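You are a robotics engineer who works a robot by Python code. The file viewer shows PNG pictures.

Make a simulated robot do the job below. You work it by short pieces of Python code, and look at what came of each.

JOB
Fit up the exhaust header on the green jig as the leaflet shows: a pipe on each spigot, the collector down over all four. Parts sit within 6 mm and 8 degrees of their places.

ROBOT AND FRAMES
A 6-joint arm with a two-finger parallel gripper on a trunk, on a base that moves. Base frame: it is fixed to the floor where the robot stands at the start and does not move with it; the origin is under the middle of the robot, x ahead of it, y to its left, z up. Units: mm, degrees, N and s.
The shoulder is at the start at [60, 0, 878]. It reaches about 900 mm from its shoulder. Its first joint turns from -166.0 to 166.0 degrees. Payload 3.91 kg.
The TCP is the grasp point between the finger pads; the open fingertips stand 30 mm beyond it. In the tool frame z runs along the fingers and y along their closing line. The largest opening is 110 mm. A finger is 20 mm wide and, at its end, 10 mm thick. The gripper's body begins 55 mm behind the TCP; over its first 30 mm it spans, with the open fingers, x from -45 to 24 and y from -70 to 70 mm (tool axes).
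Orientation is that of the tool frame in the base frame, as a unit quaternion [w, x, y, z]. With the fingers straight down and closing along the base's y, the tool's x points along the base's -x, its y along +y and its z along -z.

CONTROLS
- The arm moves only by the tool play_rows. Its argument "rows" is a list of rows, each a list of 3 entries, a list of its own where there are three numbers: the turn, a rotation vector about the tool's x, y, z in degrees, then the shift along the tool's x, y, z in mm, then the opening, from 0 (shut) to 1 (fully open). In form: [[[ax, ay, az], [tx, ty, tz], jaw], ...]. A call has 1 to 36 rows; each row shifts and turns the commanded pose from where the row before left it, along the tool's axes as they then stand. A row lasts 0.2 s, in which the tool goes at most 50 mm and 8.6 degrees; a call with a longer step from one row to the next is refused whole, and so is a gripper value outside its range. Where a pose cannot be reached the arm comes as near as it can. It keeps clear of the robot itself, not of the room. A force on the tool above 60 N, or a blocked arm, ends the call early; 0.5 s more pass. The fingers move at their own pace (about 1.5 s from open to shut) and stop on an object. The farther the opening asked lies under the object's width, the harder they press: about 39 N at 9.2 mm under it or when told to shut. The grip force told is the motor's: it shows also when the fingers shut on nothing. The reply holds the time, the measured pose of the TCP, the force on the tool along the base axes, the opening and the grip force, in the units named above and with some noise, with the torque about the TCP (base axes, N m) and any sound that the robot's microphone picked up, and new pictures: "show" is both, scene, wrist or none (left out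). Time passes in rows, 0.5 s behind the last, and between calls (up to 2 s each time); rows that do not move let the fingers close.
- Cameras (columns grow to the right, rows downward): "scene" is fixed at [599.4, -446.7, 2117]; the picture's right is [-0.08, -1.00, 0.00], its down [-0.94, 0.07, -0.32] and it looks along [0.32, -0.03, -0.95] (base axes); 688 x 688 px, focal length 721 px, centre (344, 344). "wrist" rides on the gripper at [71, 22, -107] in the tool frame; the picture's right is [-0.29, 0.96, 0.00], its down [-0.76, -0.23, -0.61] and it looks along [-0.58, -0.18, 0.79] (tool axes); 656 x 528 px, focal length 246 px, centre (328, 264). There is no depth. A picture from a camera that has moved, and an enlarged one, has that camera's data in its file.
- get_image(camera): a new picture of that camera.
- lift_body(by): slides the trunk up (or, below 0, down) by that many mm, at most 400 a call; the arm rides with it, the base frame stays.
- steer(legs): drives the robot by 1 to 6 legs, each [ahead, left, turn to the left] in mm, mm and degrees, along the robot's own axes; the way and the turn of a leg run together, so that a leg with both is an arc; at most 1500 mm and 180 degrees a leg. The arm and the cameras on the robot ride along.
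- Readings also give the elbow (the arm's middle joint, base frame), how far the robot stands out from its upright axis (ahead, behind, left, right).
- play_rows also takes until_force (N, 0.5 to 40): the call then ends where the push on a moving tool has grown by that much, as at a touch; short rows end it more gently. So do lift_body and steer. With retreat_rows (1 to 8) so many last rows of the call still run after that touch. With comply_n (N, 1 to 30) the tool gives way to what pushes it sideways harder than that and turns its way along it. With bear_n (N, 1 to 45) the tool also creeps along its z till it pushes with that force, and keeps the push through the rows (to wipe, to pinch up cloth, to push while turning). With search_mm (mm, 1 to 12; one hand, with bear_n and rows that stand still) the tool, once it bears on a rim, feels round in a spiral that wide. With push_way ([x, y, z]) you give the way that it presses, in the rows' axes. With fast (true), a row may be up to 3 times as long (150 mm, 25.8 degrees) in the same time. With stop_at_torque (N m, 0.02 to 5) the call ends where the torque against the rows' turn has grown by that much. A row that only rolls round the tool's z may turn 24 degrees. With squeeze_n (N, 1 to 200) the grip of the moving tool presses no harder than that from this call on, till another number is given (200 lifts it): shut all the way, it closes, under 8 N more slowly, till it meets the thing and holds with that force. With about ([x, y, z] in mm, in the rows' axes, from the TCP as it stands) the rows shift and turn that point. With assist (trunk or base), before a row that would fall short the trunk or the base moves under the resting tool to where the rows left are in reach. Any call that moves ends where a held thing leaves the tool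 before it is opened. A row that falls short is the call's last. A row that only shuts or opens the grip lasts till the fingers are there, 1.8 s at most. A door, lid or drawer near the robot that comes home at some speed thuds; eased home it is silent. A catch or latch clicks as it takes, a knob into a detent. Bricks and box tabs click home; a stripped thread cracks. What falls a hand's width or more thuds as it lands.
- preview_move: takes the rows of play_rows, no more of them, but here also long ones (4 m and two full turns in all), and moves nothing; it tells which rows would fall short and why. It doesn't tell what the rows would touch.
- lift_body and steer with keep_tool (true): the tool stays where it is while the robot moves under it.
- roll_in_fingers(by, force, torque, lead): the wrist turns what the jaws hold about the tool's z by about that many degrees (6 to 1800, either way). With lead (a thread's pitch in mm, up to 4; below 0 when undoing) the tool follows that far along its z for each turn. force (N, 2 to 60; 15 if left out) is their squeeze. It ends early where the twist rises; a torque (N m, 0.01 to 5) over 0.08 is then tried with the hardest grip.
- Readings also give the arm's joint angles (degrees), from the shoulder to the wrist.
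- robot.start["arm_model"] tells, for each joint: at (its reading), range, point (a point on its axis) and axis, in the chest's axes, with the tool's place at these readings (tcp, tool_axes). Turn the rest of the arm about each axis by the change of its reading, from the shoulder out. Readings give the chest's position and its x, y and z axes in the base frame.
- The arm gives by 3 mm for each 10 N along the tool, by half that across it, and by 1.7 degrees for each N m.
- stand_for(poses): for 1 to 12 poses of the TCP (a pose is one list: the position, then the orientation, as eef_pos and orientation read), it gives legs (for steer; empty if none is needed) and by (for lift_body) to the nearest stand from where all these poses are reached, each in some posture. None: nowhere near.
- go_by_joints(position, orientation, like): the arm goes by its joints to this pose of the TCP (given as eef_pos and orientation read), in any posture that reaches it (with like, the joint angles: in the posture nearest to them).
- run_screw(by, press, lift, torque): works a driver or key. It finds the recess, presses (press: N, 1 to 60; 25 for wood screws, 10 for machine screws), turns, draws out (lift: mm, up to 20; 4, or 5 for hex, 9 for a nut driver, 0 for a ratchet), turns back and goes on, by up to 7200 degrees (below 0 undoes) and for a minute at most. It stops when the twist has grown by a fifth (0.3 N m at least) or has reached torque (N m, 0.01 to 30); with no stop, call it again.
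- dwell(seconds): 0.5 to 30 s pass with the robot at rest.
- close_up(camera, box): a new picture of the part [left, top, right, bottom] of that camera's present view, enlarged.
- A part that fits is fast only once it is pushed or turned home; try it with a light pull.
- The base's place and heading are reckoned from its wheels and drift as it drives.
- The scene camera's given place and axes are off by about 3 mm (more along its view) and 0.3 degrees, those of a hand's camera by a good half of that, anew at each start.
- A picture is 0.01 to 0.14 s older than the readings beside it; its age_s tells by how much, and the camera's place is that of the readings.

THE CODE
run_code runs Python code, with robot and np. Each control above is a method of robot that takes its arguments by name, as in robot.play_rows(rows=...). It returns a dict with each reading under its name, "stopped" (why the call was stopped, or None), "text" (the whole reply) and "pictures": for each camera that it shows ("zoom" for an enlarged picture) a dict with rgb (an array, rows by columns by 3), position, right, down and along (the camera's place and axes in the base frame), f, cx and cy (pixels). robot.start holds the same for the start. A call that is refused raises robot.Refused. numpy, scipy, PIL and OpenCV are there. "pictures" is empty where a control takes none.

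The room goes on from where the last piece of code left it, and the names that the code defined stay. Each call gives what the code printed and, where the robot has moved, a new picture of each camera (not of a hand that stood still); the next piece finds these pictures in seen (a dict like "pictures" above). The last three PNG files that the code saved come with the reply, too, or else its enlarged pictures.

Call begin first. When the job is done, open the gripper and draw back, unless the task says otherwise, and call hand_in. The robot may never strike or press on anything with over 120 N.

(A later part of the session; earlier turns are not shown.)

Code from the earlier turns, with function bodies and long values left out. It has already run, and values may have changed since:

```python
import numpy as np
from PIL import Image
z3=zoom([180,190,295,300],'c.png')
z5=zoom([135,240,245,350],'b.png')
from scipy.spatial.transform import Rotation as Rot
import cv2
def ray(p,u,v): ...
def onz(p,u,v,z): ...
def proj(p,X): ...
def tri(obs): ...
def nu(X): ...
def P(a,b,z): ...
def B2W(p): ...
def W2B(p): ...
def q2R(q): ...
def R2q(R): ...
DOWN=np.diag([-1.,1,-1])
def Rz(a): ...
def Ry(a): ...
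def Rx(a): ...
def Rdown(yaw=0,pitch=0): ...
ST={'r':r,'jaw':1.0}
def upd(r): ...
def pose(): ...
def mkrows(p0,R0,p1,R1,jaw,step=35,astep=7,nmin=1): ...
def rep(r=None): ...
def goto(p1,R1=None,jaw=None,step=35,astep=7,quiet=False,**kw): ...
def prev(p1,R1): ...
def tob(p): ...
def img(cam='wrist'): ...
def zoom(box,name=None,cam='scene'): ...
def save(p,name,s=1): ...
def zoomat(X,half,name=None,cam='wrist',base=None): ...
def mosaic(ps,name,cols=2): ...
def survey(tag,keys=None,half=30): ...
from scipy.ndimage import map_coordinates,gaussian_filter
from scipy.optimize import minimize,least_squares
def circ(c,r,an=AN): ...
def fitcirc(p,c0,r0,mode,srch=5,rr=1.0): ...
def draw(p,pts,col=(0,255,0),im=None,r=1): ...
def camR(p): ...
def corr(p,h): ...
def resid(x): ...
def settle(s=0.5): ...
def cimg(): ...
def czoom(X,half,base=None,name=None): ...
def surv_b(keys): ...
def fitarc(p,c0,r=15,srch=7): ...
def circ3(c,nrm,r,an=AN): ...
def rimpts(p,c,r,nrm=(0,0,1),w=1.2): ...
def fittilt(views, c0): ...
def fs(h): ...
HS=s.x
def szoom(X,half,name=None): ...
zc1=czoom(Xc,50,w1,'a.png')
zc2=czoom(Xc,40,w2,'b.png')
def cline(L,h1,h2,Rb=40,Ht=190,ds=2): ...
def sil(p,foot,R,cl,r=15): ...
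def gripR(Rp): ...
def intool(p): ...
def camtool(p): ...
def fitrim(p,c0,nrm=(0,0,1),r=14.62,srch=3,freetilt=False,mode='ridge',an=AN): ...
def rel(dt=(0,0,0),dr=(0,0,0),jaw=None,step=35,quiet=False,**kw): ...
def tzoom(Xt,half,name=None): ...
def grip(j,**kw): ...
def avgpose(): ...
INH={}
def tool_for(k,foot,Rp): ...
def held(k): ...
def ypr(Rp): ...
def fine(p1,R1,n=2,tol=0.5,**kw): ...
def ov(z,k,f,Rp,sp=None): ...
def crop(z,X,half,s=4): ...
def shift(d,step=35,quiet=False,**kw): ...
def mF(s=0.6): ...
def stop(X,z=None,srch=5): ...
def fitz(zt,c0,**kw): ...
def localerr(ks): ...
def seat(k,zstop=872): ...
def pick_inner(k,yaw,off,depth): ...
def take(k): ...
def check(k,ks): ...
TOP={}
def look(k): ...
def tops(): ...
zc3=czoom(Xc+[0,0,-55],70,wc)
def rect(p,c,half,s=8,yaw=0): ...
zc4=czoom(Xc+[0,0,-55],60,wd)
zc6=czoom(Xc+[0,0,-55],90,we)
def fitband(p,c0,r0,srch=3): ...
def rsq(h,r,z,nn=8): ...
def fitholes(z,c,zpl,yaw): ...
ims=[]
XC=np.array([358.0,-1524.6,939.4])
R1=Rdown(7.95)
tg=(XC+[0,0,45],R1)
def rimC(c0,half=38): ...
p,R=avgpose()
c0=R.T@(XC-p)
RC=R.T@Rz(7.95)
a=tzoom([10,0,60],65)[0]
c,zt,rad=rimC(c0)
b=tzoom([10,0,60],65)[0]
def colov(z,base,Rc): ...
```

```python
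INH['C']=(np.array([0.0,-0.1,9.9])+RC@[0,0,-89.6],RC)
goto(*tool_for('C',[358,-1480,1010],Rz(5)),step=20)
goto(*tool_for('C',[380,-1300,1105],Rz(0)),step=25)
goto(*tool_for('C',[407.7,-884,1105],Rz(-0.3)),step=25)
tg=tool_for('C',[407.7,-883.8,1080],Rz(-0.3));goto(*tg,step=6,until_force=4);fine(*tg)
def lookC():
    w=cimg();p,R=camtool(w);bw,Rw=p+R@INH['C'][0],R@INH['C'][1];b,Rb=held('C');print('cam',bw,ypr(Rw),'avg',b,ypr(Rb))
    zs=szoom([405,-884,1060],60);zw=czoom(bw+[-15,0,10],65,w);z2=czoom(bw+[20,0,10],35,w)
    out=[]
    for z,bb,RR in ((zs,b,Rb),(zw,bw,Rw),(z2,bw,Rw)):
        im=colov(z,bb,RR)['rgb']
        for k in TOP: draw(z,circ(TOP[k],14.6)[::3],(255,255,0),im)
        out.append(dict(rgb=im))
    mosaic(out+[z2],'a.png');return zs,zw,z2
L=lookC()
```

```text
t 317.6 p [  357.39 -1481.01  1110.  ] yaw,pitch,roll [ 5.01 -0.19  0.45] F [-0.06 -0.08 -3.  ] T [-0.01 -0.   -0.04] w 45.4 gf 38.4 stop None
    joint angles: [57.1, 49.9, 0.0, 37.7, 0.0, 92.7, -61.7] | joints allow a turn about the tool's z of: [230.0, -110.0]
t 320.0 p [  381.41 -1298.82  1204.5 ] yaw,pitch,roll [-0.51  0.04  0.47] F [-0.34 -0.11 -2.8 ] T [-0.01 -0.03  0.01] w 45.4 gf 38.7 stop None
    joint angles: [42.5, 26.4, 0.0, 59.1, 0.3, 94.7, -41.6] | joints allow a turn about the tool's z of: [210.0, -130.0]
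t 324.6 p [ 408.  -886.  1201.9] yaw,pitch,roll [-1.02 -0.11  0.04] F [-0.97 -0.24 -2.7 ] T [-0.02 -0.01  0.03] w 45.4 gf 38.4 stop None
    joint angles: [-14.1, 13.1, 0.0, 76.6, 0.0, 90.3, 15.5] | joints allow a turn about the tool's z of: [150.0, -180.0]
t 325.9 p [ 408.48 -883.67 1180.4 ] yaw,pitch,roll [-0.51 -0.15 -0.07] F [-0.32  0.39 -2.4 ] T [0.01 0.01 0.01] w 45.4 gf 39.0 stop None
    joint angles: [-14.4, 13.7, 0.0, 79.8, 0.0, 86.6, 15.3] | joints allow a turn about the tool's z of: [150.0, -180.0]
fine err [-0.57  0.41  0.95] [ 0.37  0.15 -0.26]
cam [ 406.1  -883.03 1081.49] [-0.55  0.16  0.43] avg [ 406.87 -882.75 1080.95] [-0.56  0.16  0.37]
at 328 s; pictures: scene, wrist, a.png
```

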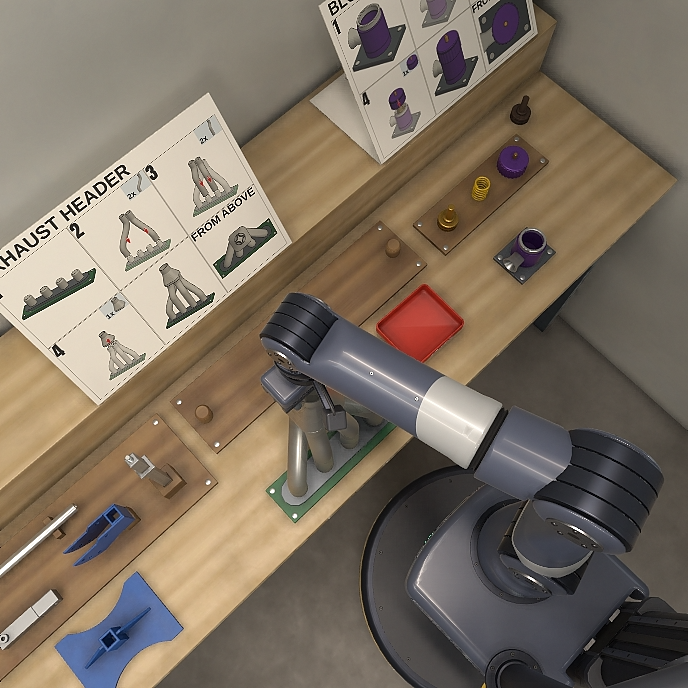

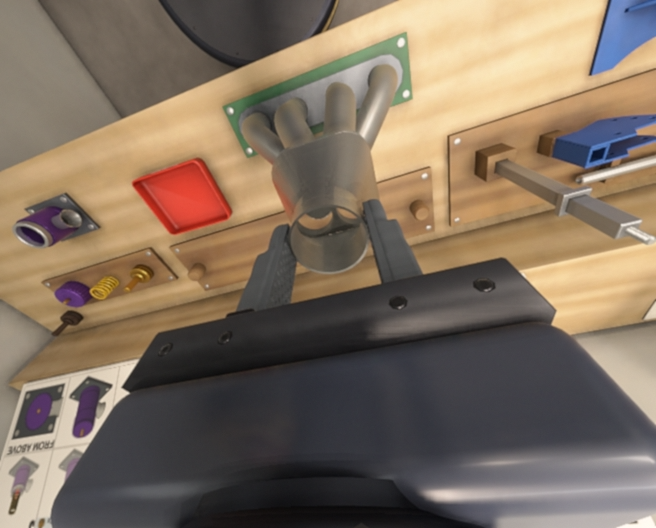

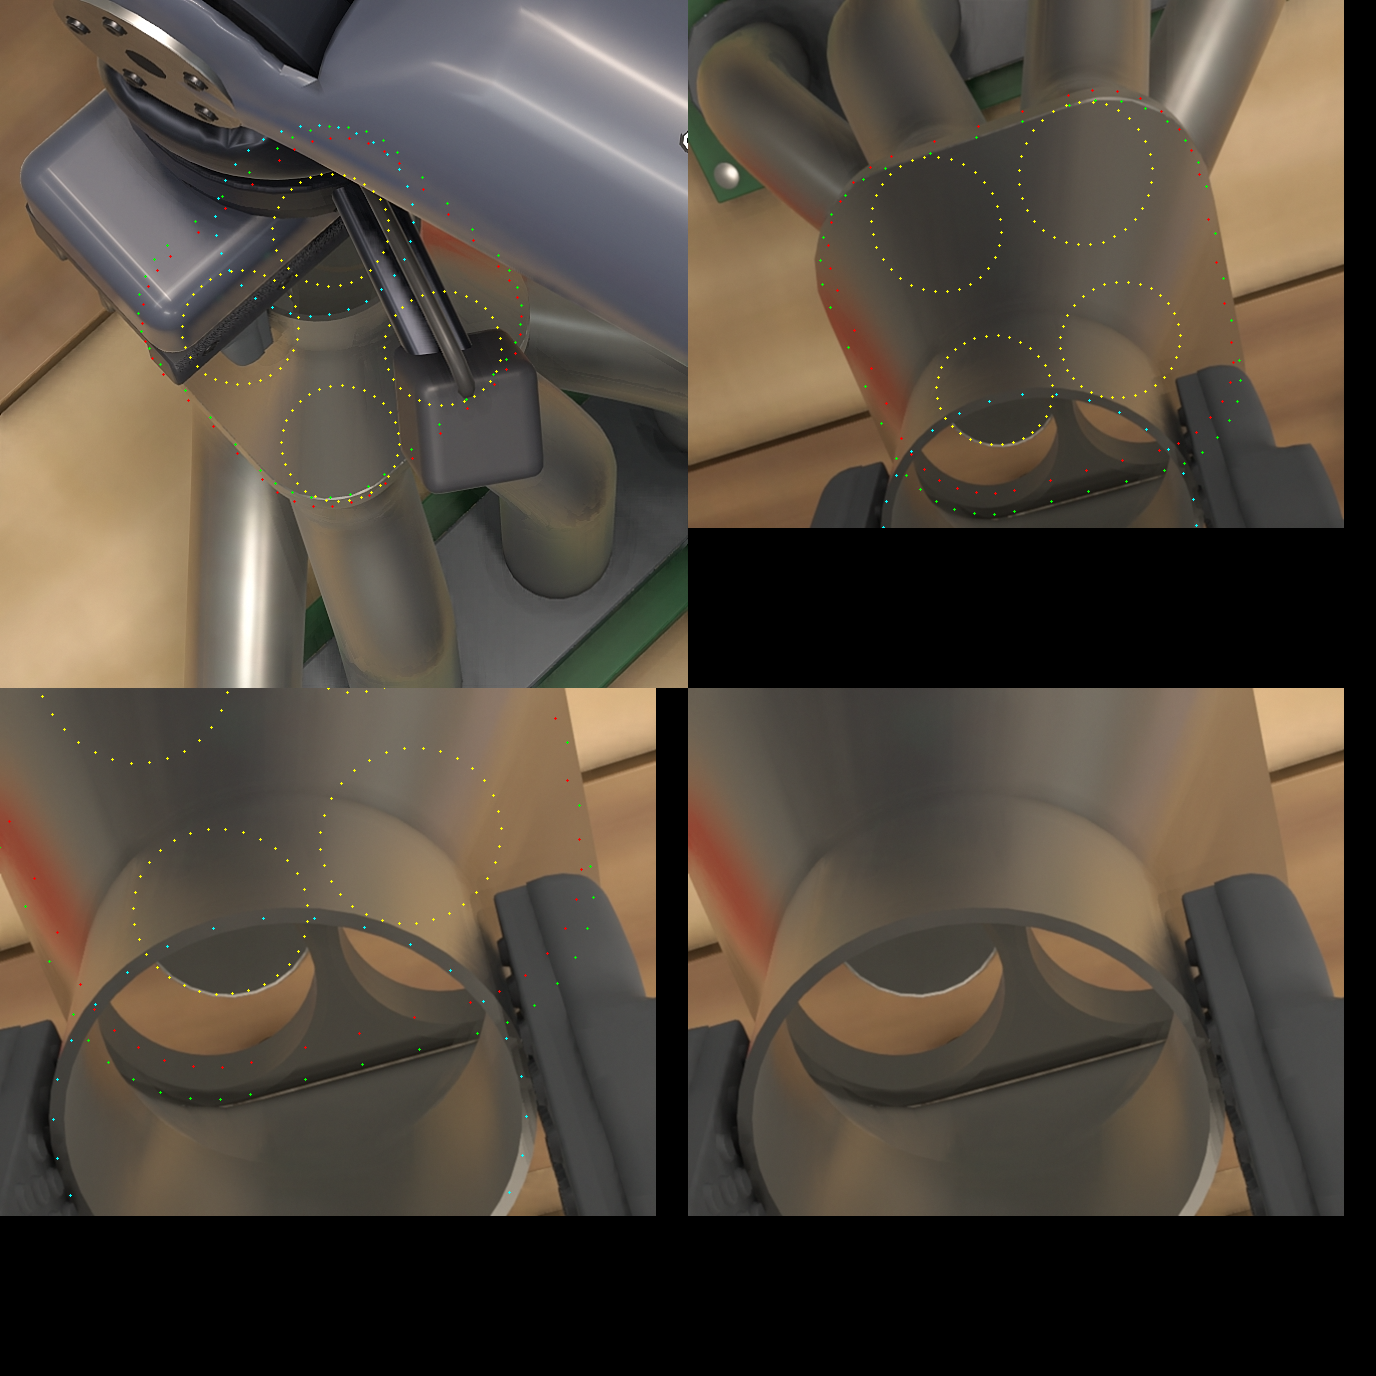

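```python
shift([1.8,0.0,-17.5],step=3,until_force=2.5);print(mF())
L=lookC()
```

```text
t 330.1 p [ 408.97 -884.34 1162.6 ] yaw,pitch,roll [-1.02 -0.17  0.55] F [ 0.43 -0.74 -3.7 ] T [-0.02 -0.02  0.01] w 45.4 gf 38.4 stop None
    joint angles: [-13.9, 14.2, 0.0, 82.3, 0.6, 83.5, 15.3] | joints allow a turn about the tool's z of: [150.0, -180.0]
[ 0.26  0.08 -3.11]
cam [ 409.58 -883.57 1062.99] [-0.64  0.12  0.26] avg [ 409.17 -883.75 1063.2 ] [-0.61  0.14  0.28]
at 331 s; pictures: scene, wrist, a.png
```

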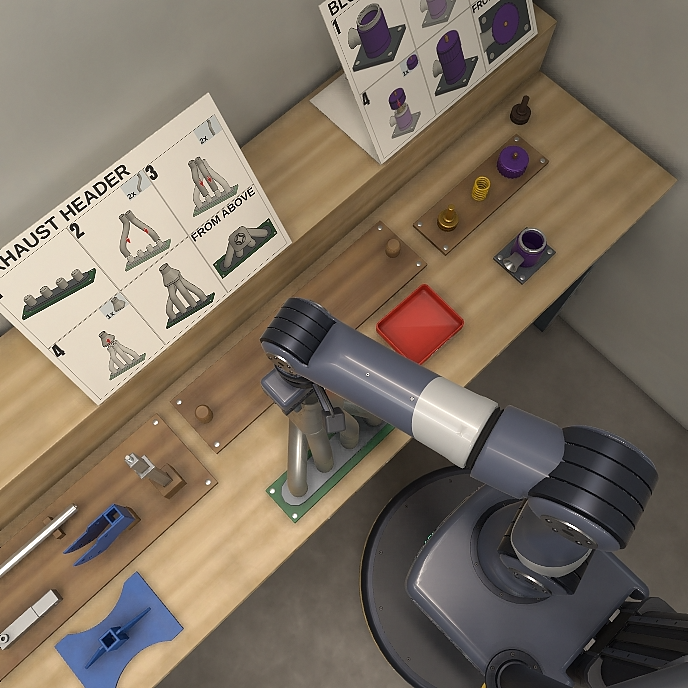

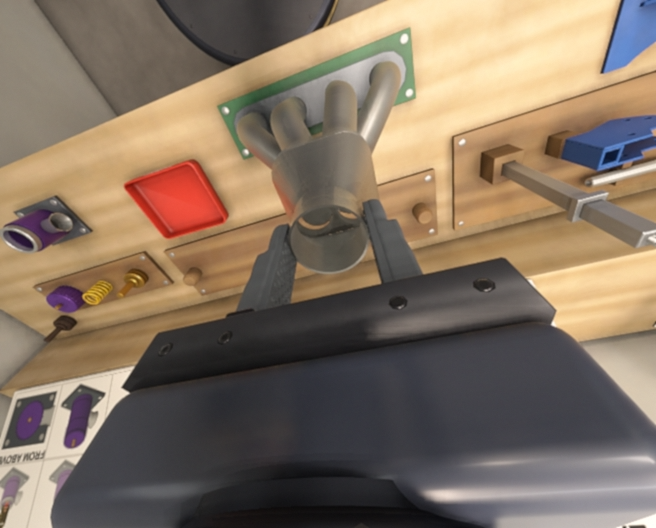

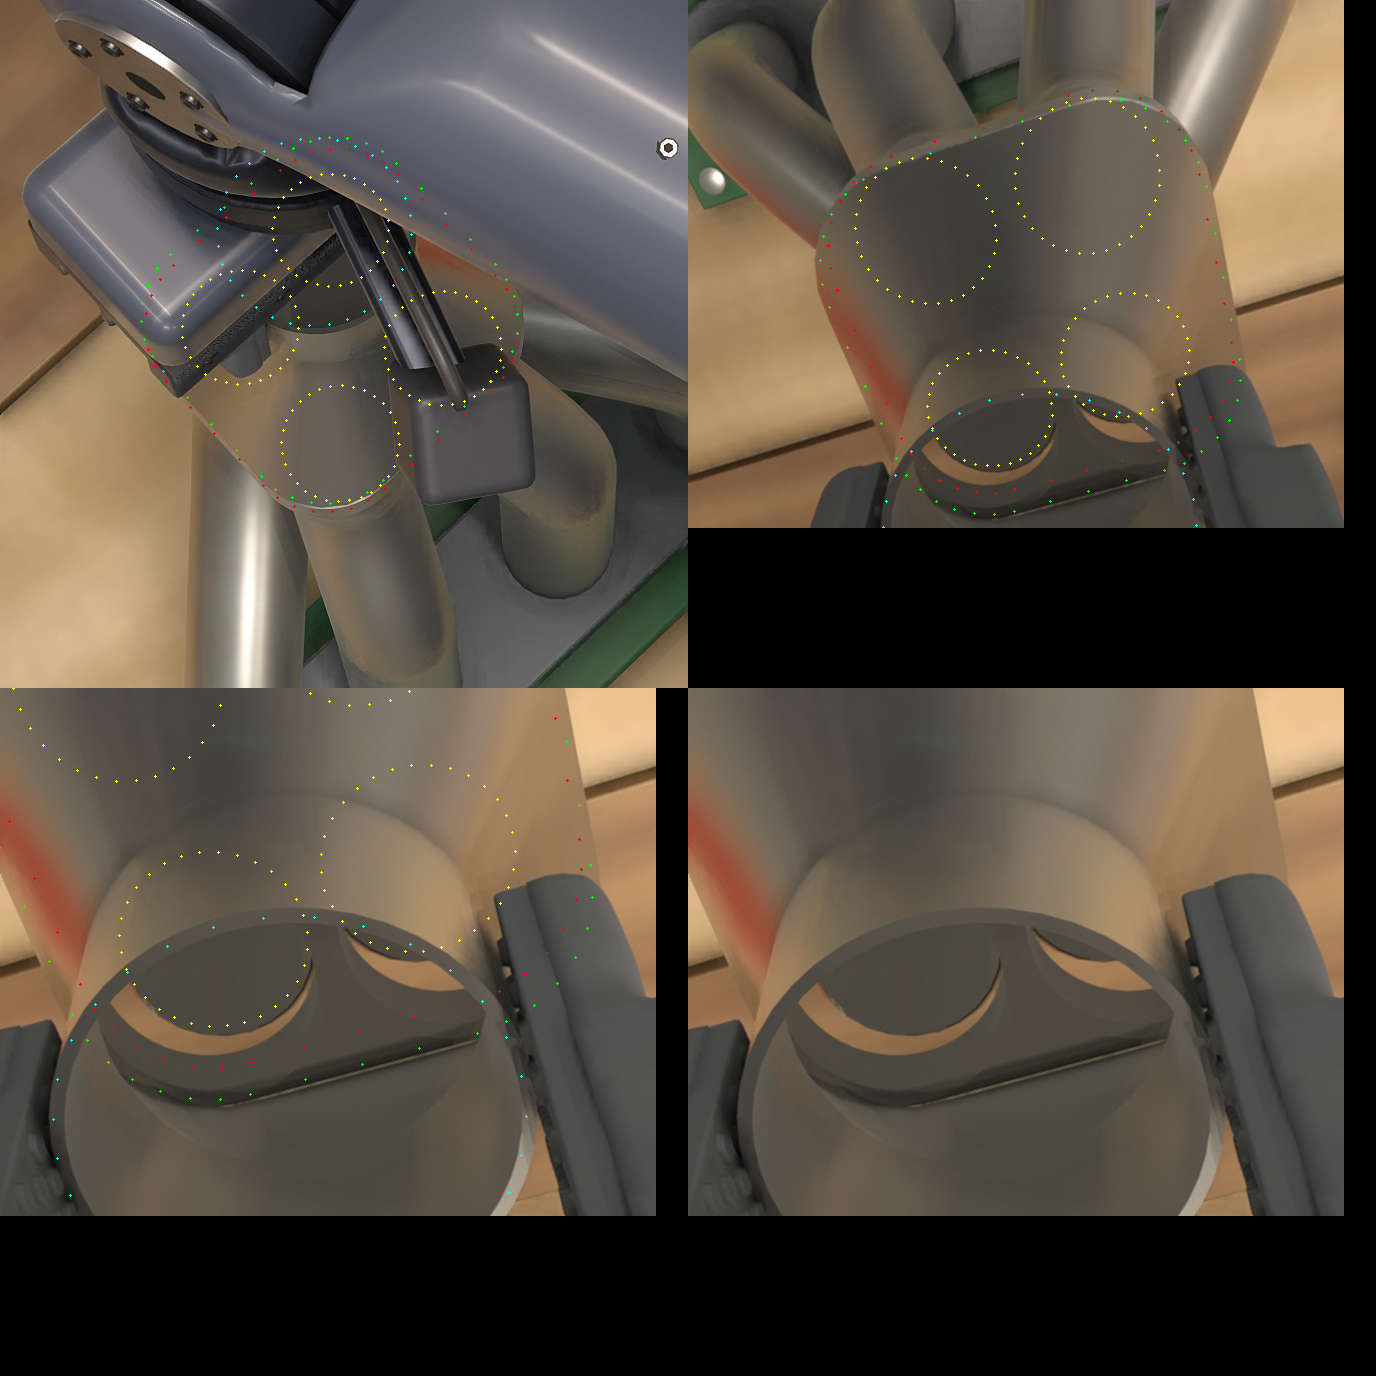

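```python
shift([-0.4,0,0],quiet=True)
for i in range(4):
    r=shift([0,0,-4],step=1,until_force=3.5,quiet=True);F=mF();b,Rb=held('C');print(r['stopped'] is not None,F,W2B(ST['r']['ft_torque']),b,ypr(Rb))
    if F[2]>0.5: break
L=lookC()
```

```text
False [ 0.06 -0.06 -2.96] [ 0.02  0.01 -0.01] [ 408.4  -884.47 1060.51] [-0.61  0.16  0.3 ]
True [-0.49 -0.09 -0.86] [-0.09 -0.06  0.01] [ 407.88 -883.58 1057.52] [-0.67  0.13  0.24]
True [-0.19 -0.27 -1.61] [ 0.02 -0.   -0.01] [ 408.22 -882.34 1058.36] [-0.65  0.12  0.11]
True [ 0.12 -0.18 -2.61] [-0.03  0.01  0.  ] [ 409.24 -882.63 1056.62] [-0.63 -0.12  0.12]
cam [ 409.22 -881.86 1055.93] [-0.68 -0.11  0.16] avg [ 409.24 -882.63 1056.62] [-0.63 -0.12  0.12]
at 338 s; pictures: scene, wrist, a.png
```

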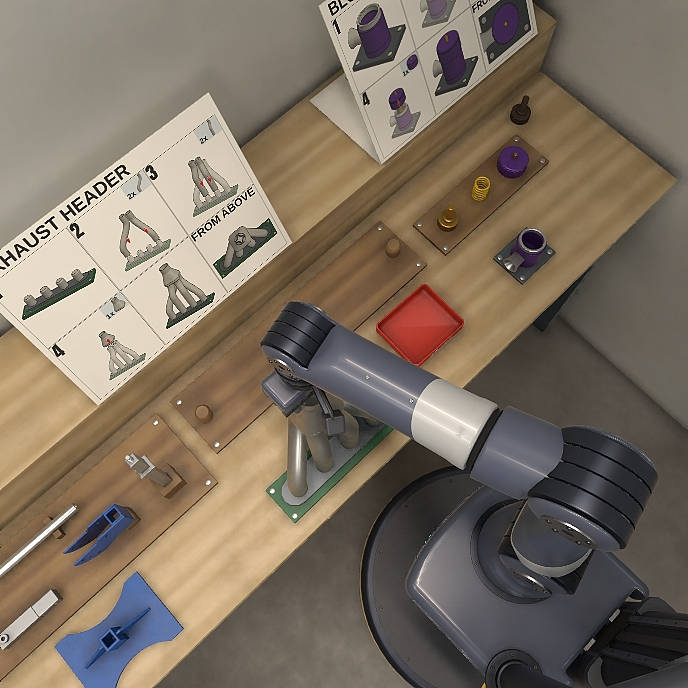

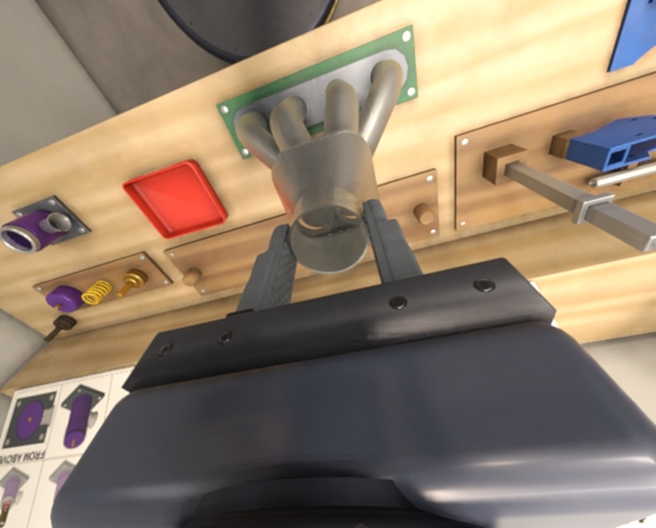

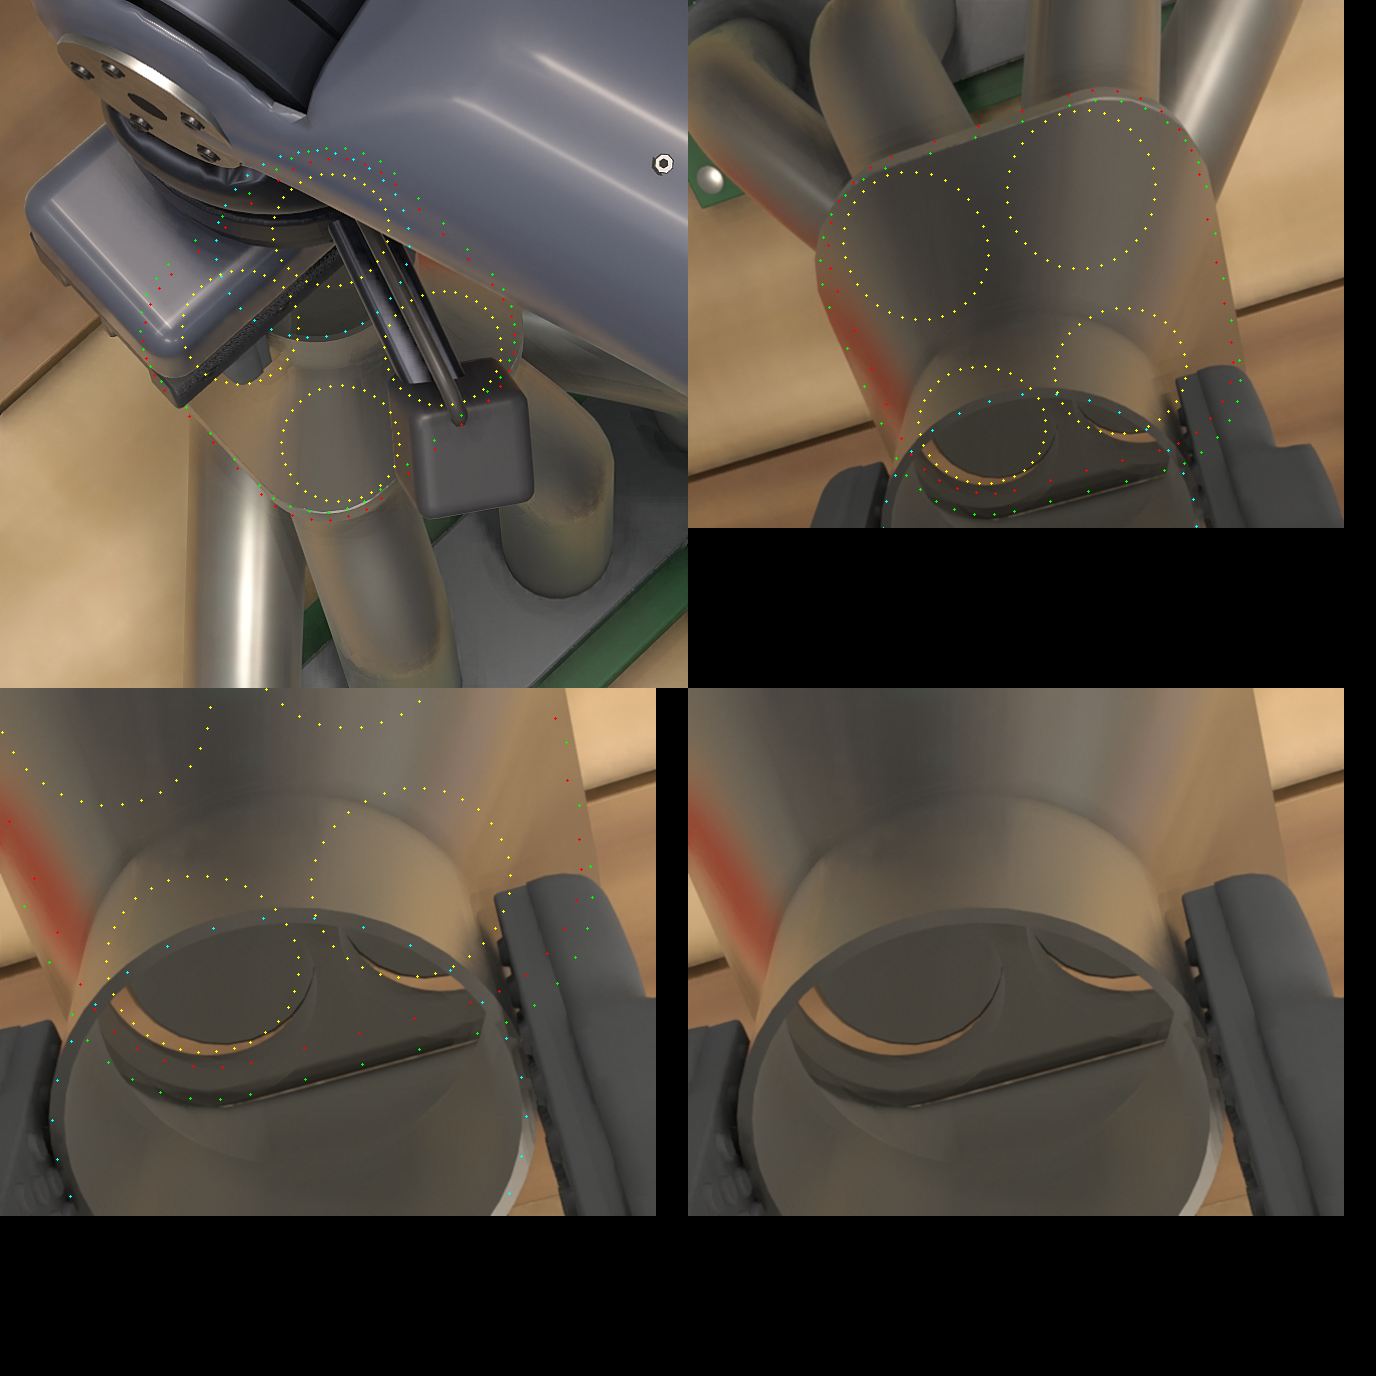

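```python
def stepC(d,uf=5):
    r=shift(d,step=1,until_force=uf,quiet=True);F=mF();b,Rb=held('C');print(r['stopped'] is not None,F,W2B(ST['r']['ft_torque']),b,ypr(Rb));return F
stepC([-1.5,-0.4,-2])
F=stepC([-1.8,-0.4,-2])
for i in range(5):
    if F[2]>1.0: break
    F=stepC([0,0,-4])
L=lookC()
```

```text
True [ 0.66  0.55 -1.87] [ 0.07 -0.1  -0.01] [ 408.3  -883.37 1057.24] [-0.42 -0.03  0.04]
True [ 0.51  0.65 -1.77] [ 0.04 -0.06  0.02] [ 408.59 -883.31 1056.24] [-0.39 -0.08  0.36]
False [ 0.29 -0.17 -2.94] [-0.01 -0.07  0.01] [ 409.17 -882.9  1052.38] [-0.4  -0.18  0.25]
False [ 0.76 -0.02 -3.43] [ 0.   -0.03  0.  ] [ 407.4  -883.7  1049.38] [-0.36  0.07 -0.08]
True [ 0.62  0.39 -2.25] [-0.02  0.   -0.05] [ 407.89 -884.35 1047.12] [-0.33  0.17 -0.06]
True [ 0.94 -0.06 -1.53] [-0.01 -0.01 -0.01] [ 407.27 -882.9  1046.43] [-0.32  0.2  -0.03]
True [ 0.85  0.49 -1.42] [ 0.02 -0.03 -0.03] [ 407.13 -883.02 1046.46] [-0.32  0.17 -0.01]
cam [ 407.16 -882.46 1046.42] [-0.32  0.17  0.03] avg [ 407.13 -883.02 1046.46] [-0.32  0.17 -0.01]
at 352 s; pictures: scene, wrist, a.png
```

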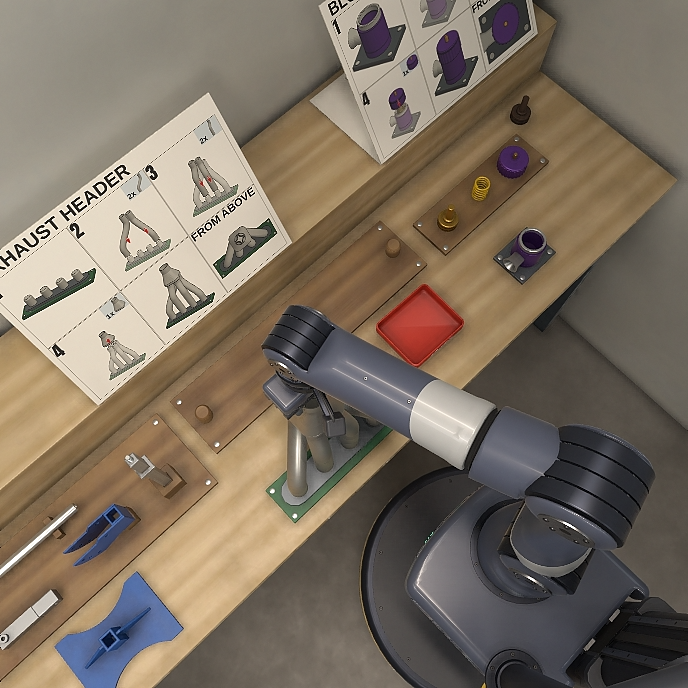

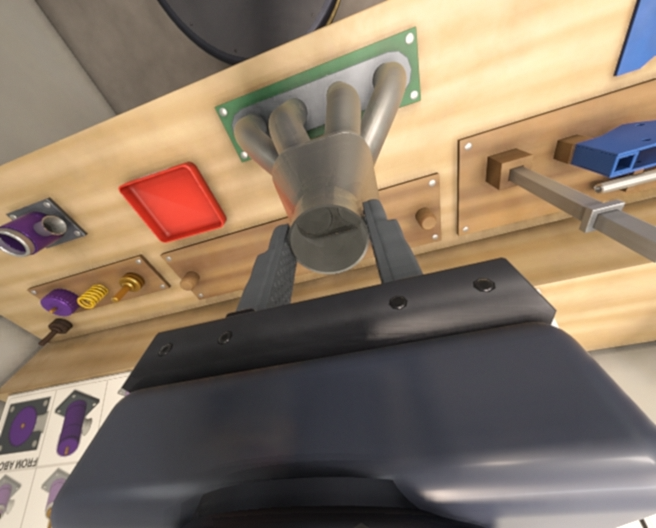

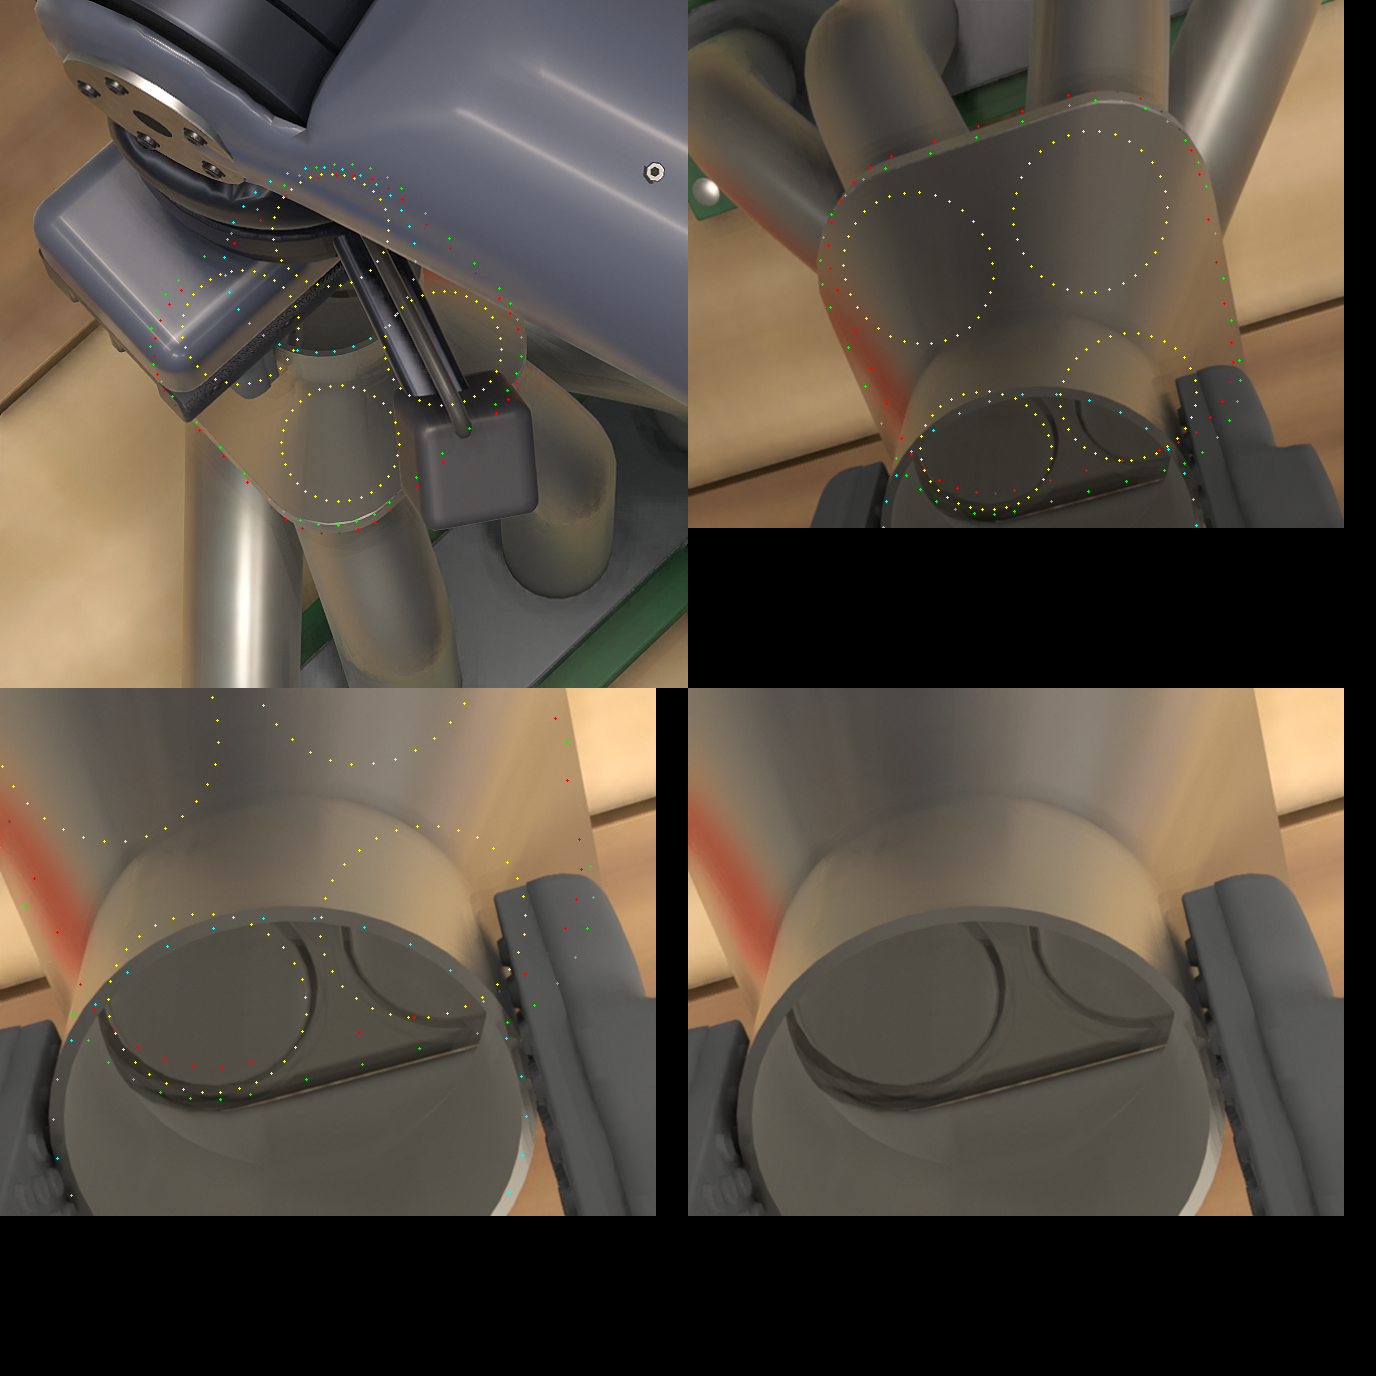

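```python
def plain(d):
    r=shift(d,step=0.7,quiet=True);F=mF();b,Rb=held('C');print(r['stopped'],F,W2B(ST['r']['ft_torque']),b,ypr(Rb));return F
F=plain([-2,-0.3,0])
for i in range(7):
    F=plain([0,0,-1.2])
    if F[2]>9: break
L=lookC()
```

```text
None [ 1.54  0.81 -1.42] [ 0.05 -0.1  -0.01] [ 406.15 -883.25 1046.19] [-0.35  0.02  0.04]
None [1.88 0.79 0.83] [ 0.08 -0.08  0.01] [ 405.73 -883.05 1046.12] [-0.36  0.04  0.04]
None [2.58 1.75 3.94] [ 0.08 -0.03 -0.04] [ 405.53 -882.98 1046.2 ] [-0.36  0.07  0.15]
None [2.23 1.04 5.79] [ 0.01  0.07 -0.01] [ 405.4  -883.26 1047.09] [-0.31  0.21  0.06]
None [2.78 1.68 8.92] [ 0.04  0.05 -0.04] [ 405.3  -883.36 1047.09] [-0.32  0.21  0.08]
None [ 3.16  1.74 13.79] [-0.    0.18 -0.05] [ 405.51 -883.33 1047.  ] [-0.31  0.24  0.07]
cam [ 405.44 -883.05 1046.59] [-0.42  0.26  0.06] avg [ 405.51 -883.33 1047.  ] [-0.31  0.24  0.07]
at 359 s; pictures: scene, wrist, a.png
```

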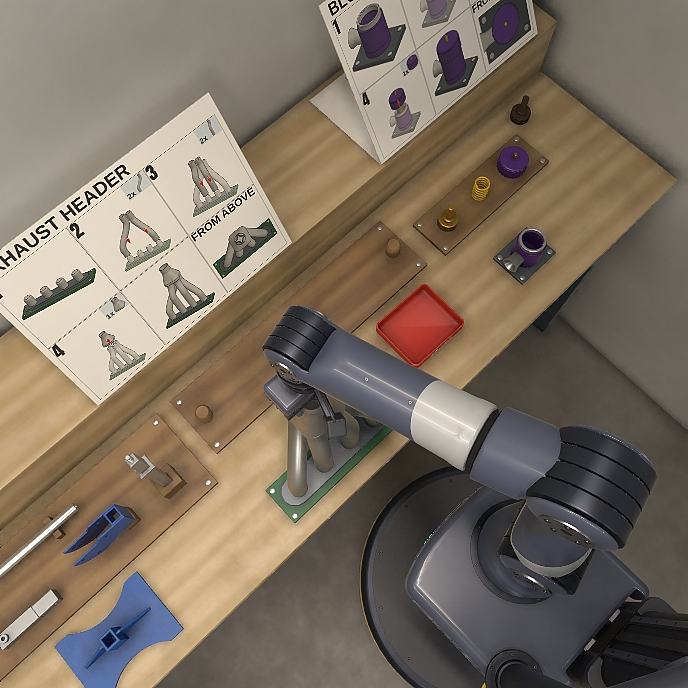

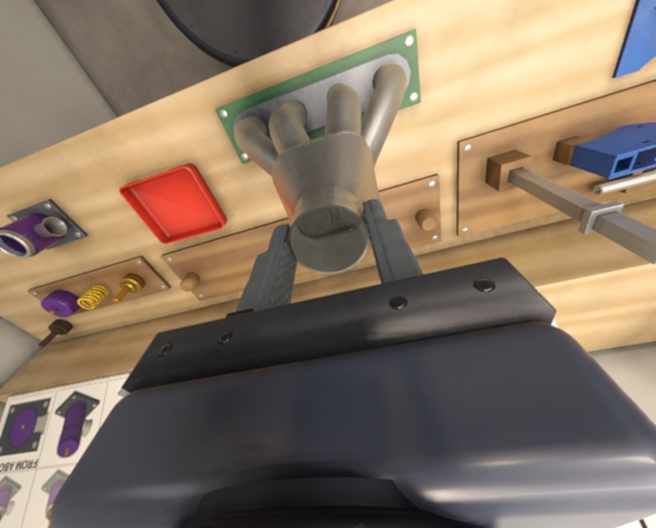

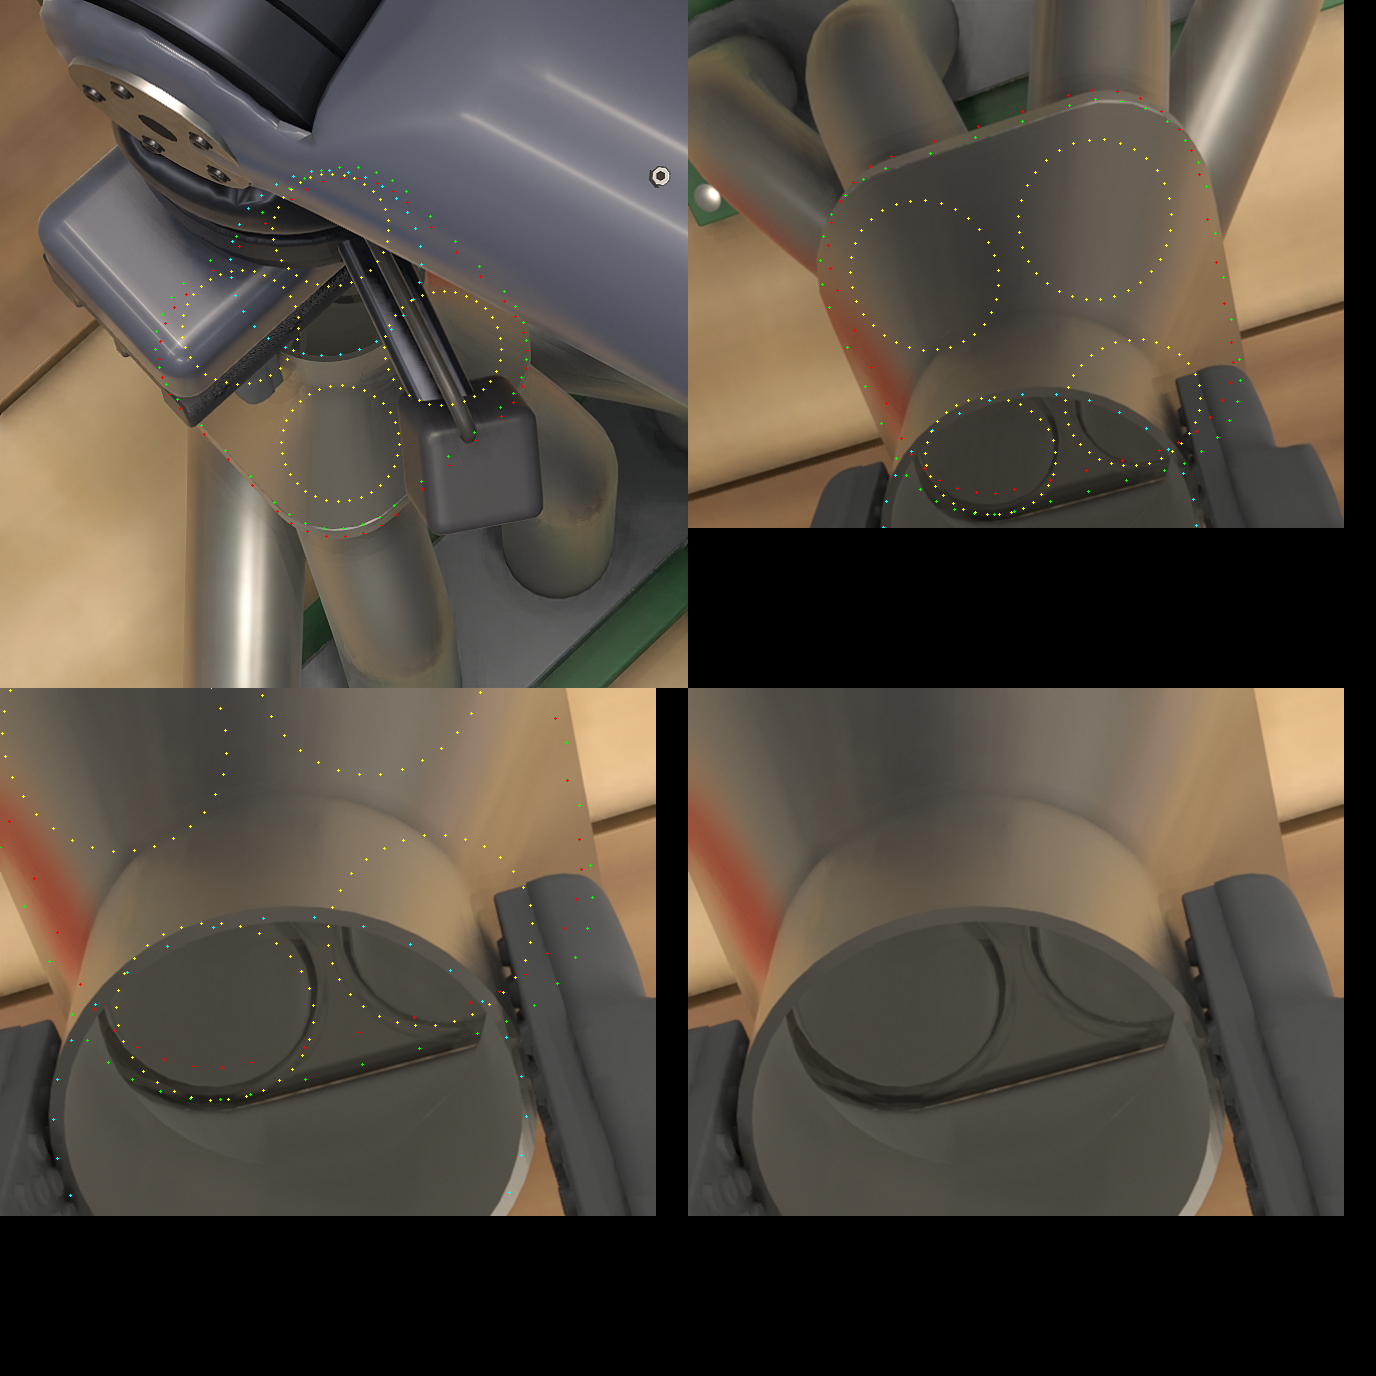

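```python
F=plain([0,0,3.5])
BR=np.array([661.4,-1064.6,985.3]);TR=np.array([808.3,-1064.6,1251.9]);up=(TR-BR)/np.linalg.norm(TR-BR);rt=Rz(-0.3)@[0,-1,0]
nl=np.cross(rt,up)
def leafrect(z,uv,half,s):
    o,d=ray(z,*uv);c=o+d*((BR-o)@nl)/(d@nl)
    N=int(2*half*s);g=(np.arange(N)+.5)/s-half;A,Bm=np.meshgrid(g,g)
    X=c+A[...,None]*rt-Bm[...,None]*up
    q=proj(z,X).astype(np.float32)-.5
    return cv2.remap(z['rgb'],q[...,0],q[...,1],cv2.INTER_CUBIC)
L5=leafrect(corr(tob(z5),HS),(310,370),75,6);L6=leafrect(corr(tob(z3),HS),(380,350),75,6)
mosaic([dict(rgb=L5),dict(rgb=L6)],'a.png')
```

```text
None [2.78 1.69 5.77] [ 0.01 -0.01 -0.03] [ 405.21 -883.53 1047.1 ] [-0.31  0.2   0.09]
at 361 s; pictures: scene, wrist, a.png
```

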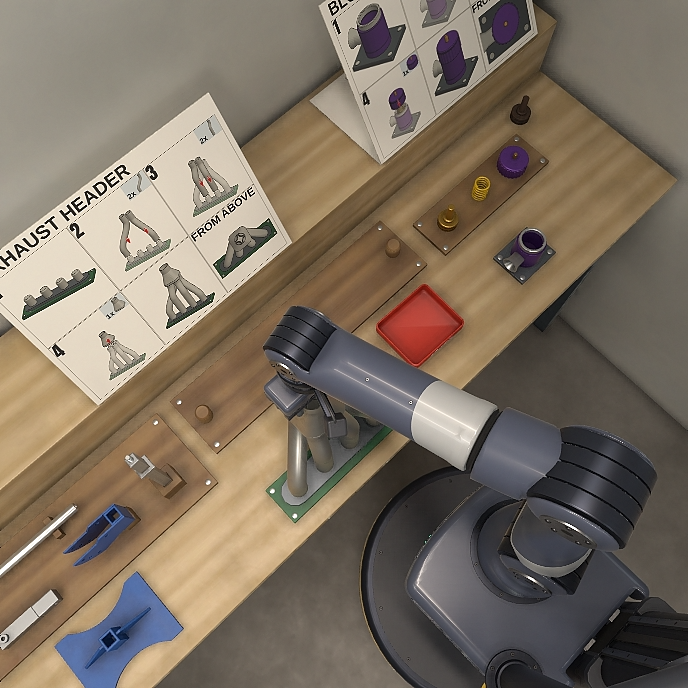

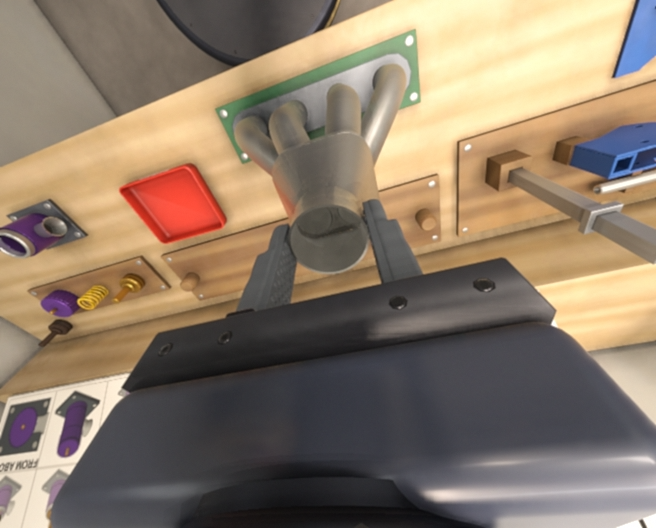

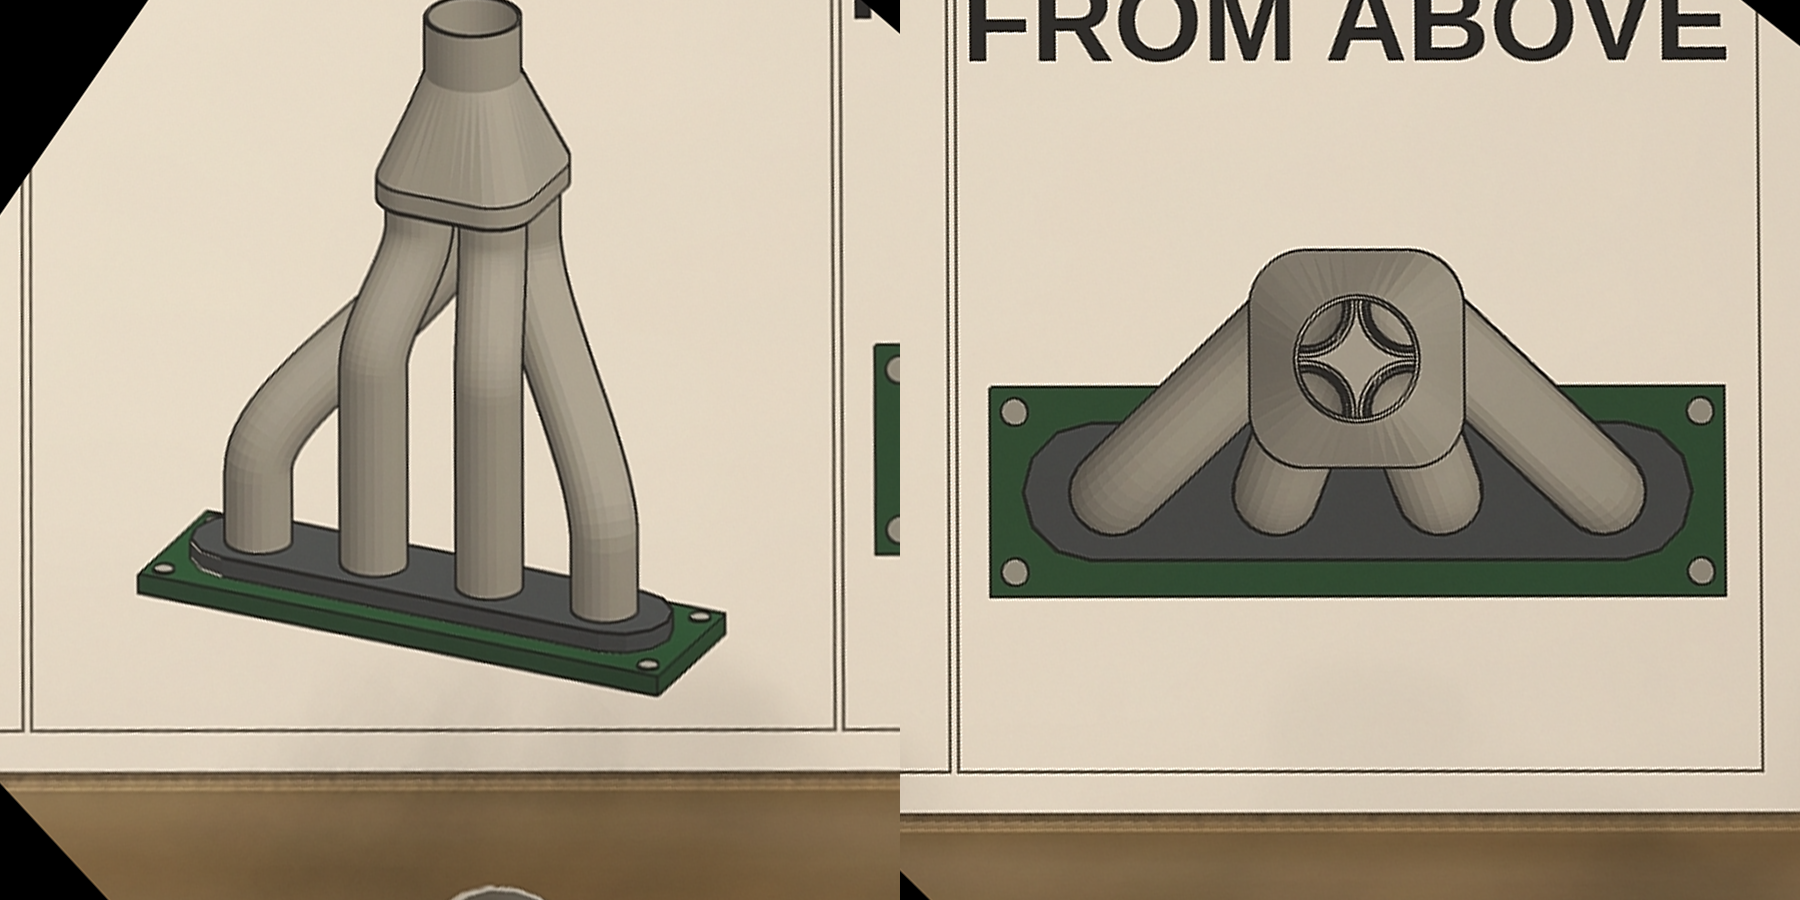

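```python
F=plain([0,0,1.8])
grip(0.47);grip(0.62)
shift([0,0,70],step=8,until_force=5)
goto([400,-1100,1230],Rdown(0),jaw=1.0);settle(2.0)
zs=szoom([395,-884,1010],130);z2=szoom([405,-884,1136],40)
c,rad,s=fitband(z2,np.array([405.5,-883.7,1136.]),22.3,srch=5);print(c,rad,s)
w=cimg();zw=czoom([405,-884,1100],80,w);c2,rad2,s2=fitband(zw,c,22.3,srch=4);print(c2,rad2,s2)
print(tri([(z2,*proj(z2,c)),(zw,*proj(zw,c2))]))
mosaic([zs,dict(rgb=draw(z2,circ(c,rad)[::3]))],'a.png');save(zw,'b.png')
```

```text
None [1.89 1.6  1.37] [ 0.07 -0.03 -0.02] [ 405.05 -883.98 1047.  ] [-0.37  0.17  0.18]
t 363.5 p [ 405.81 -884.72 1145.3 ] yaw,pitch,roll [-0.76 -0.07  0.15] F [0.4  0.96 0.7 ] T [0.02 0.05 0.02] w 51.5 gf 0.1 stop None
    mean force: [-0.05, 0.08, -0.31] | joint angles: [-14.2, 14.3, 0.0, 84.9, 0.3, 80.9, 15.3] | joints allow a turn about the tool's z of: [150.0, -180.0]
t 364.9 p [ 405.67 -884.74 1145.  ] yaw,pitch,roll [-0.76 -0.07  0.15] F [ 0.56 -0.58  0.2 ] T [-0.02  0.    0.  ] w 68.8 gf 0.0 stop None
    mean force: [0.13, -0.11, 0.17] | joint angles: [-14.2, 14.3, 0.0, 85.0, 0.3, 80.9, 15.3] | joints allow a turn about the tool's z of: [150.0, -180.0]
t 368.1 p [ 406.13 -882.91 1215.1 ] yaw,pitch,roll [-0.76 -0.07  0.15] F [-0.8   0.91 -0.8 ] T [-0.01 -0.01  0.03] w 68.8 gf 0.1 stop None
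    joint angles: [-14.2, 12.7, 0.0, 74.8, 0.3, 92.6, 15.4] | joints allow a turn about the tool's z of: [150.0, -180.0]
t 370.4 p [  399.93 -1102.05  1231.3 ] yaw,pitch,roll [-0.25  0.04  0.11] F [ 1.01 -0.18 -0.2 ] T [0.02 0.01 0.02] w 109.7 gf 0.0 stop None
    joint angles: [18.3, 12.5, 0.0, 72.6, 0.1, 94.8, -17.8] | joints allow a turn about the tool's z of: [190.0, -150.0]
[ 410.44 -882.11 1136.  ] 23.341595892360935 0.21859179253030844
[ 411.92 -883.67 1136.  ] 21.98730300992147 0.7931543895087655
(array([ 411.61, -882.45, 1134.71]), [0.8, 0.8])
at 372 s; pictures: scene, wrist, a.png, b.png
```

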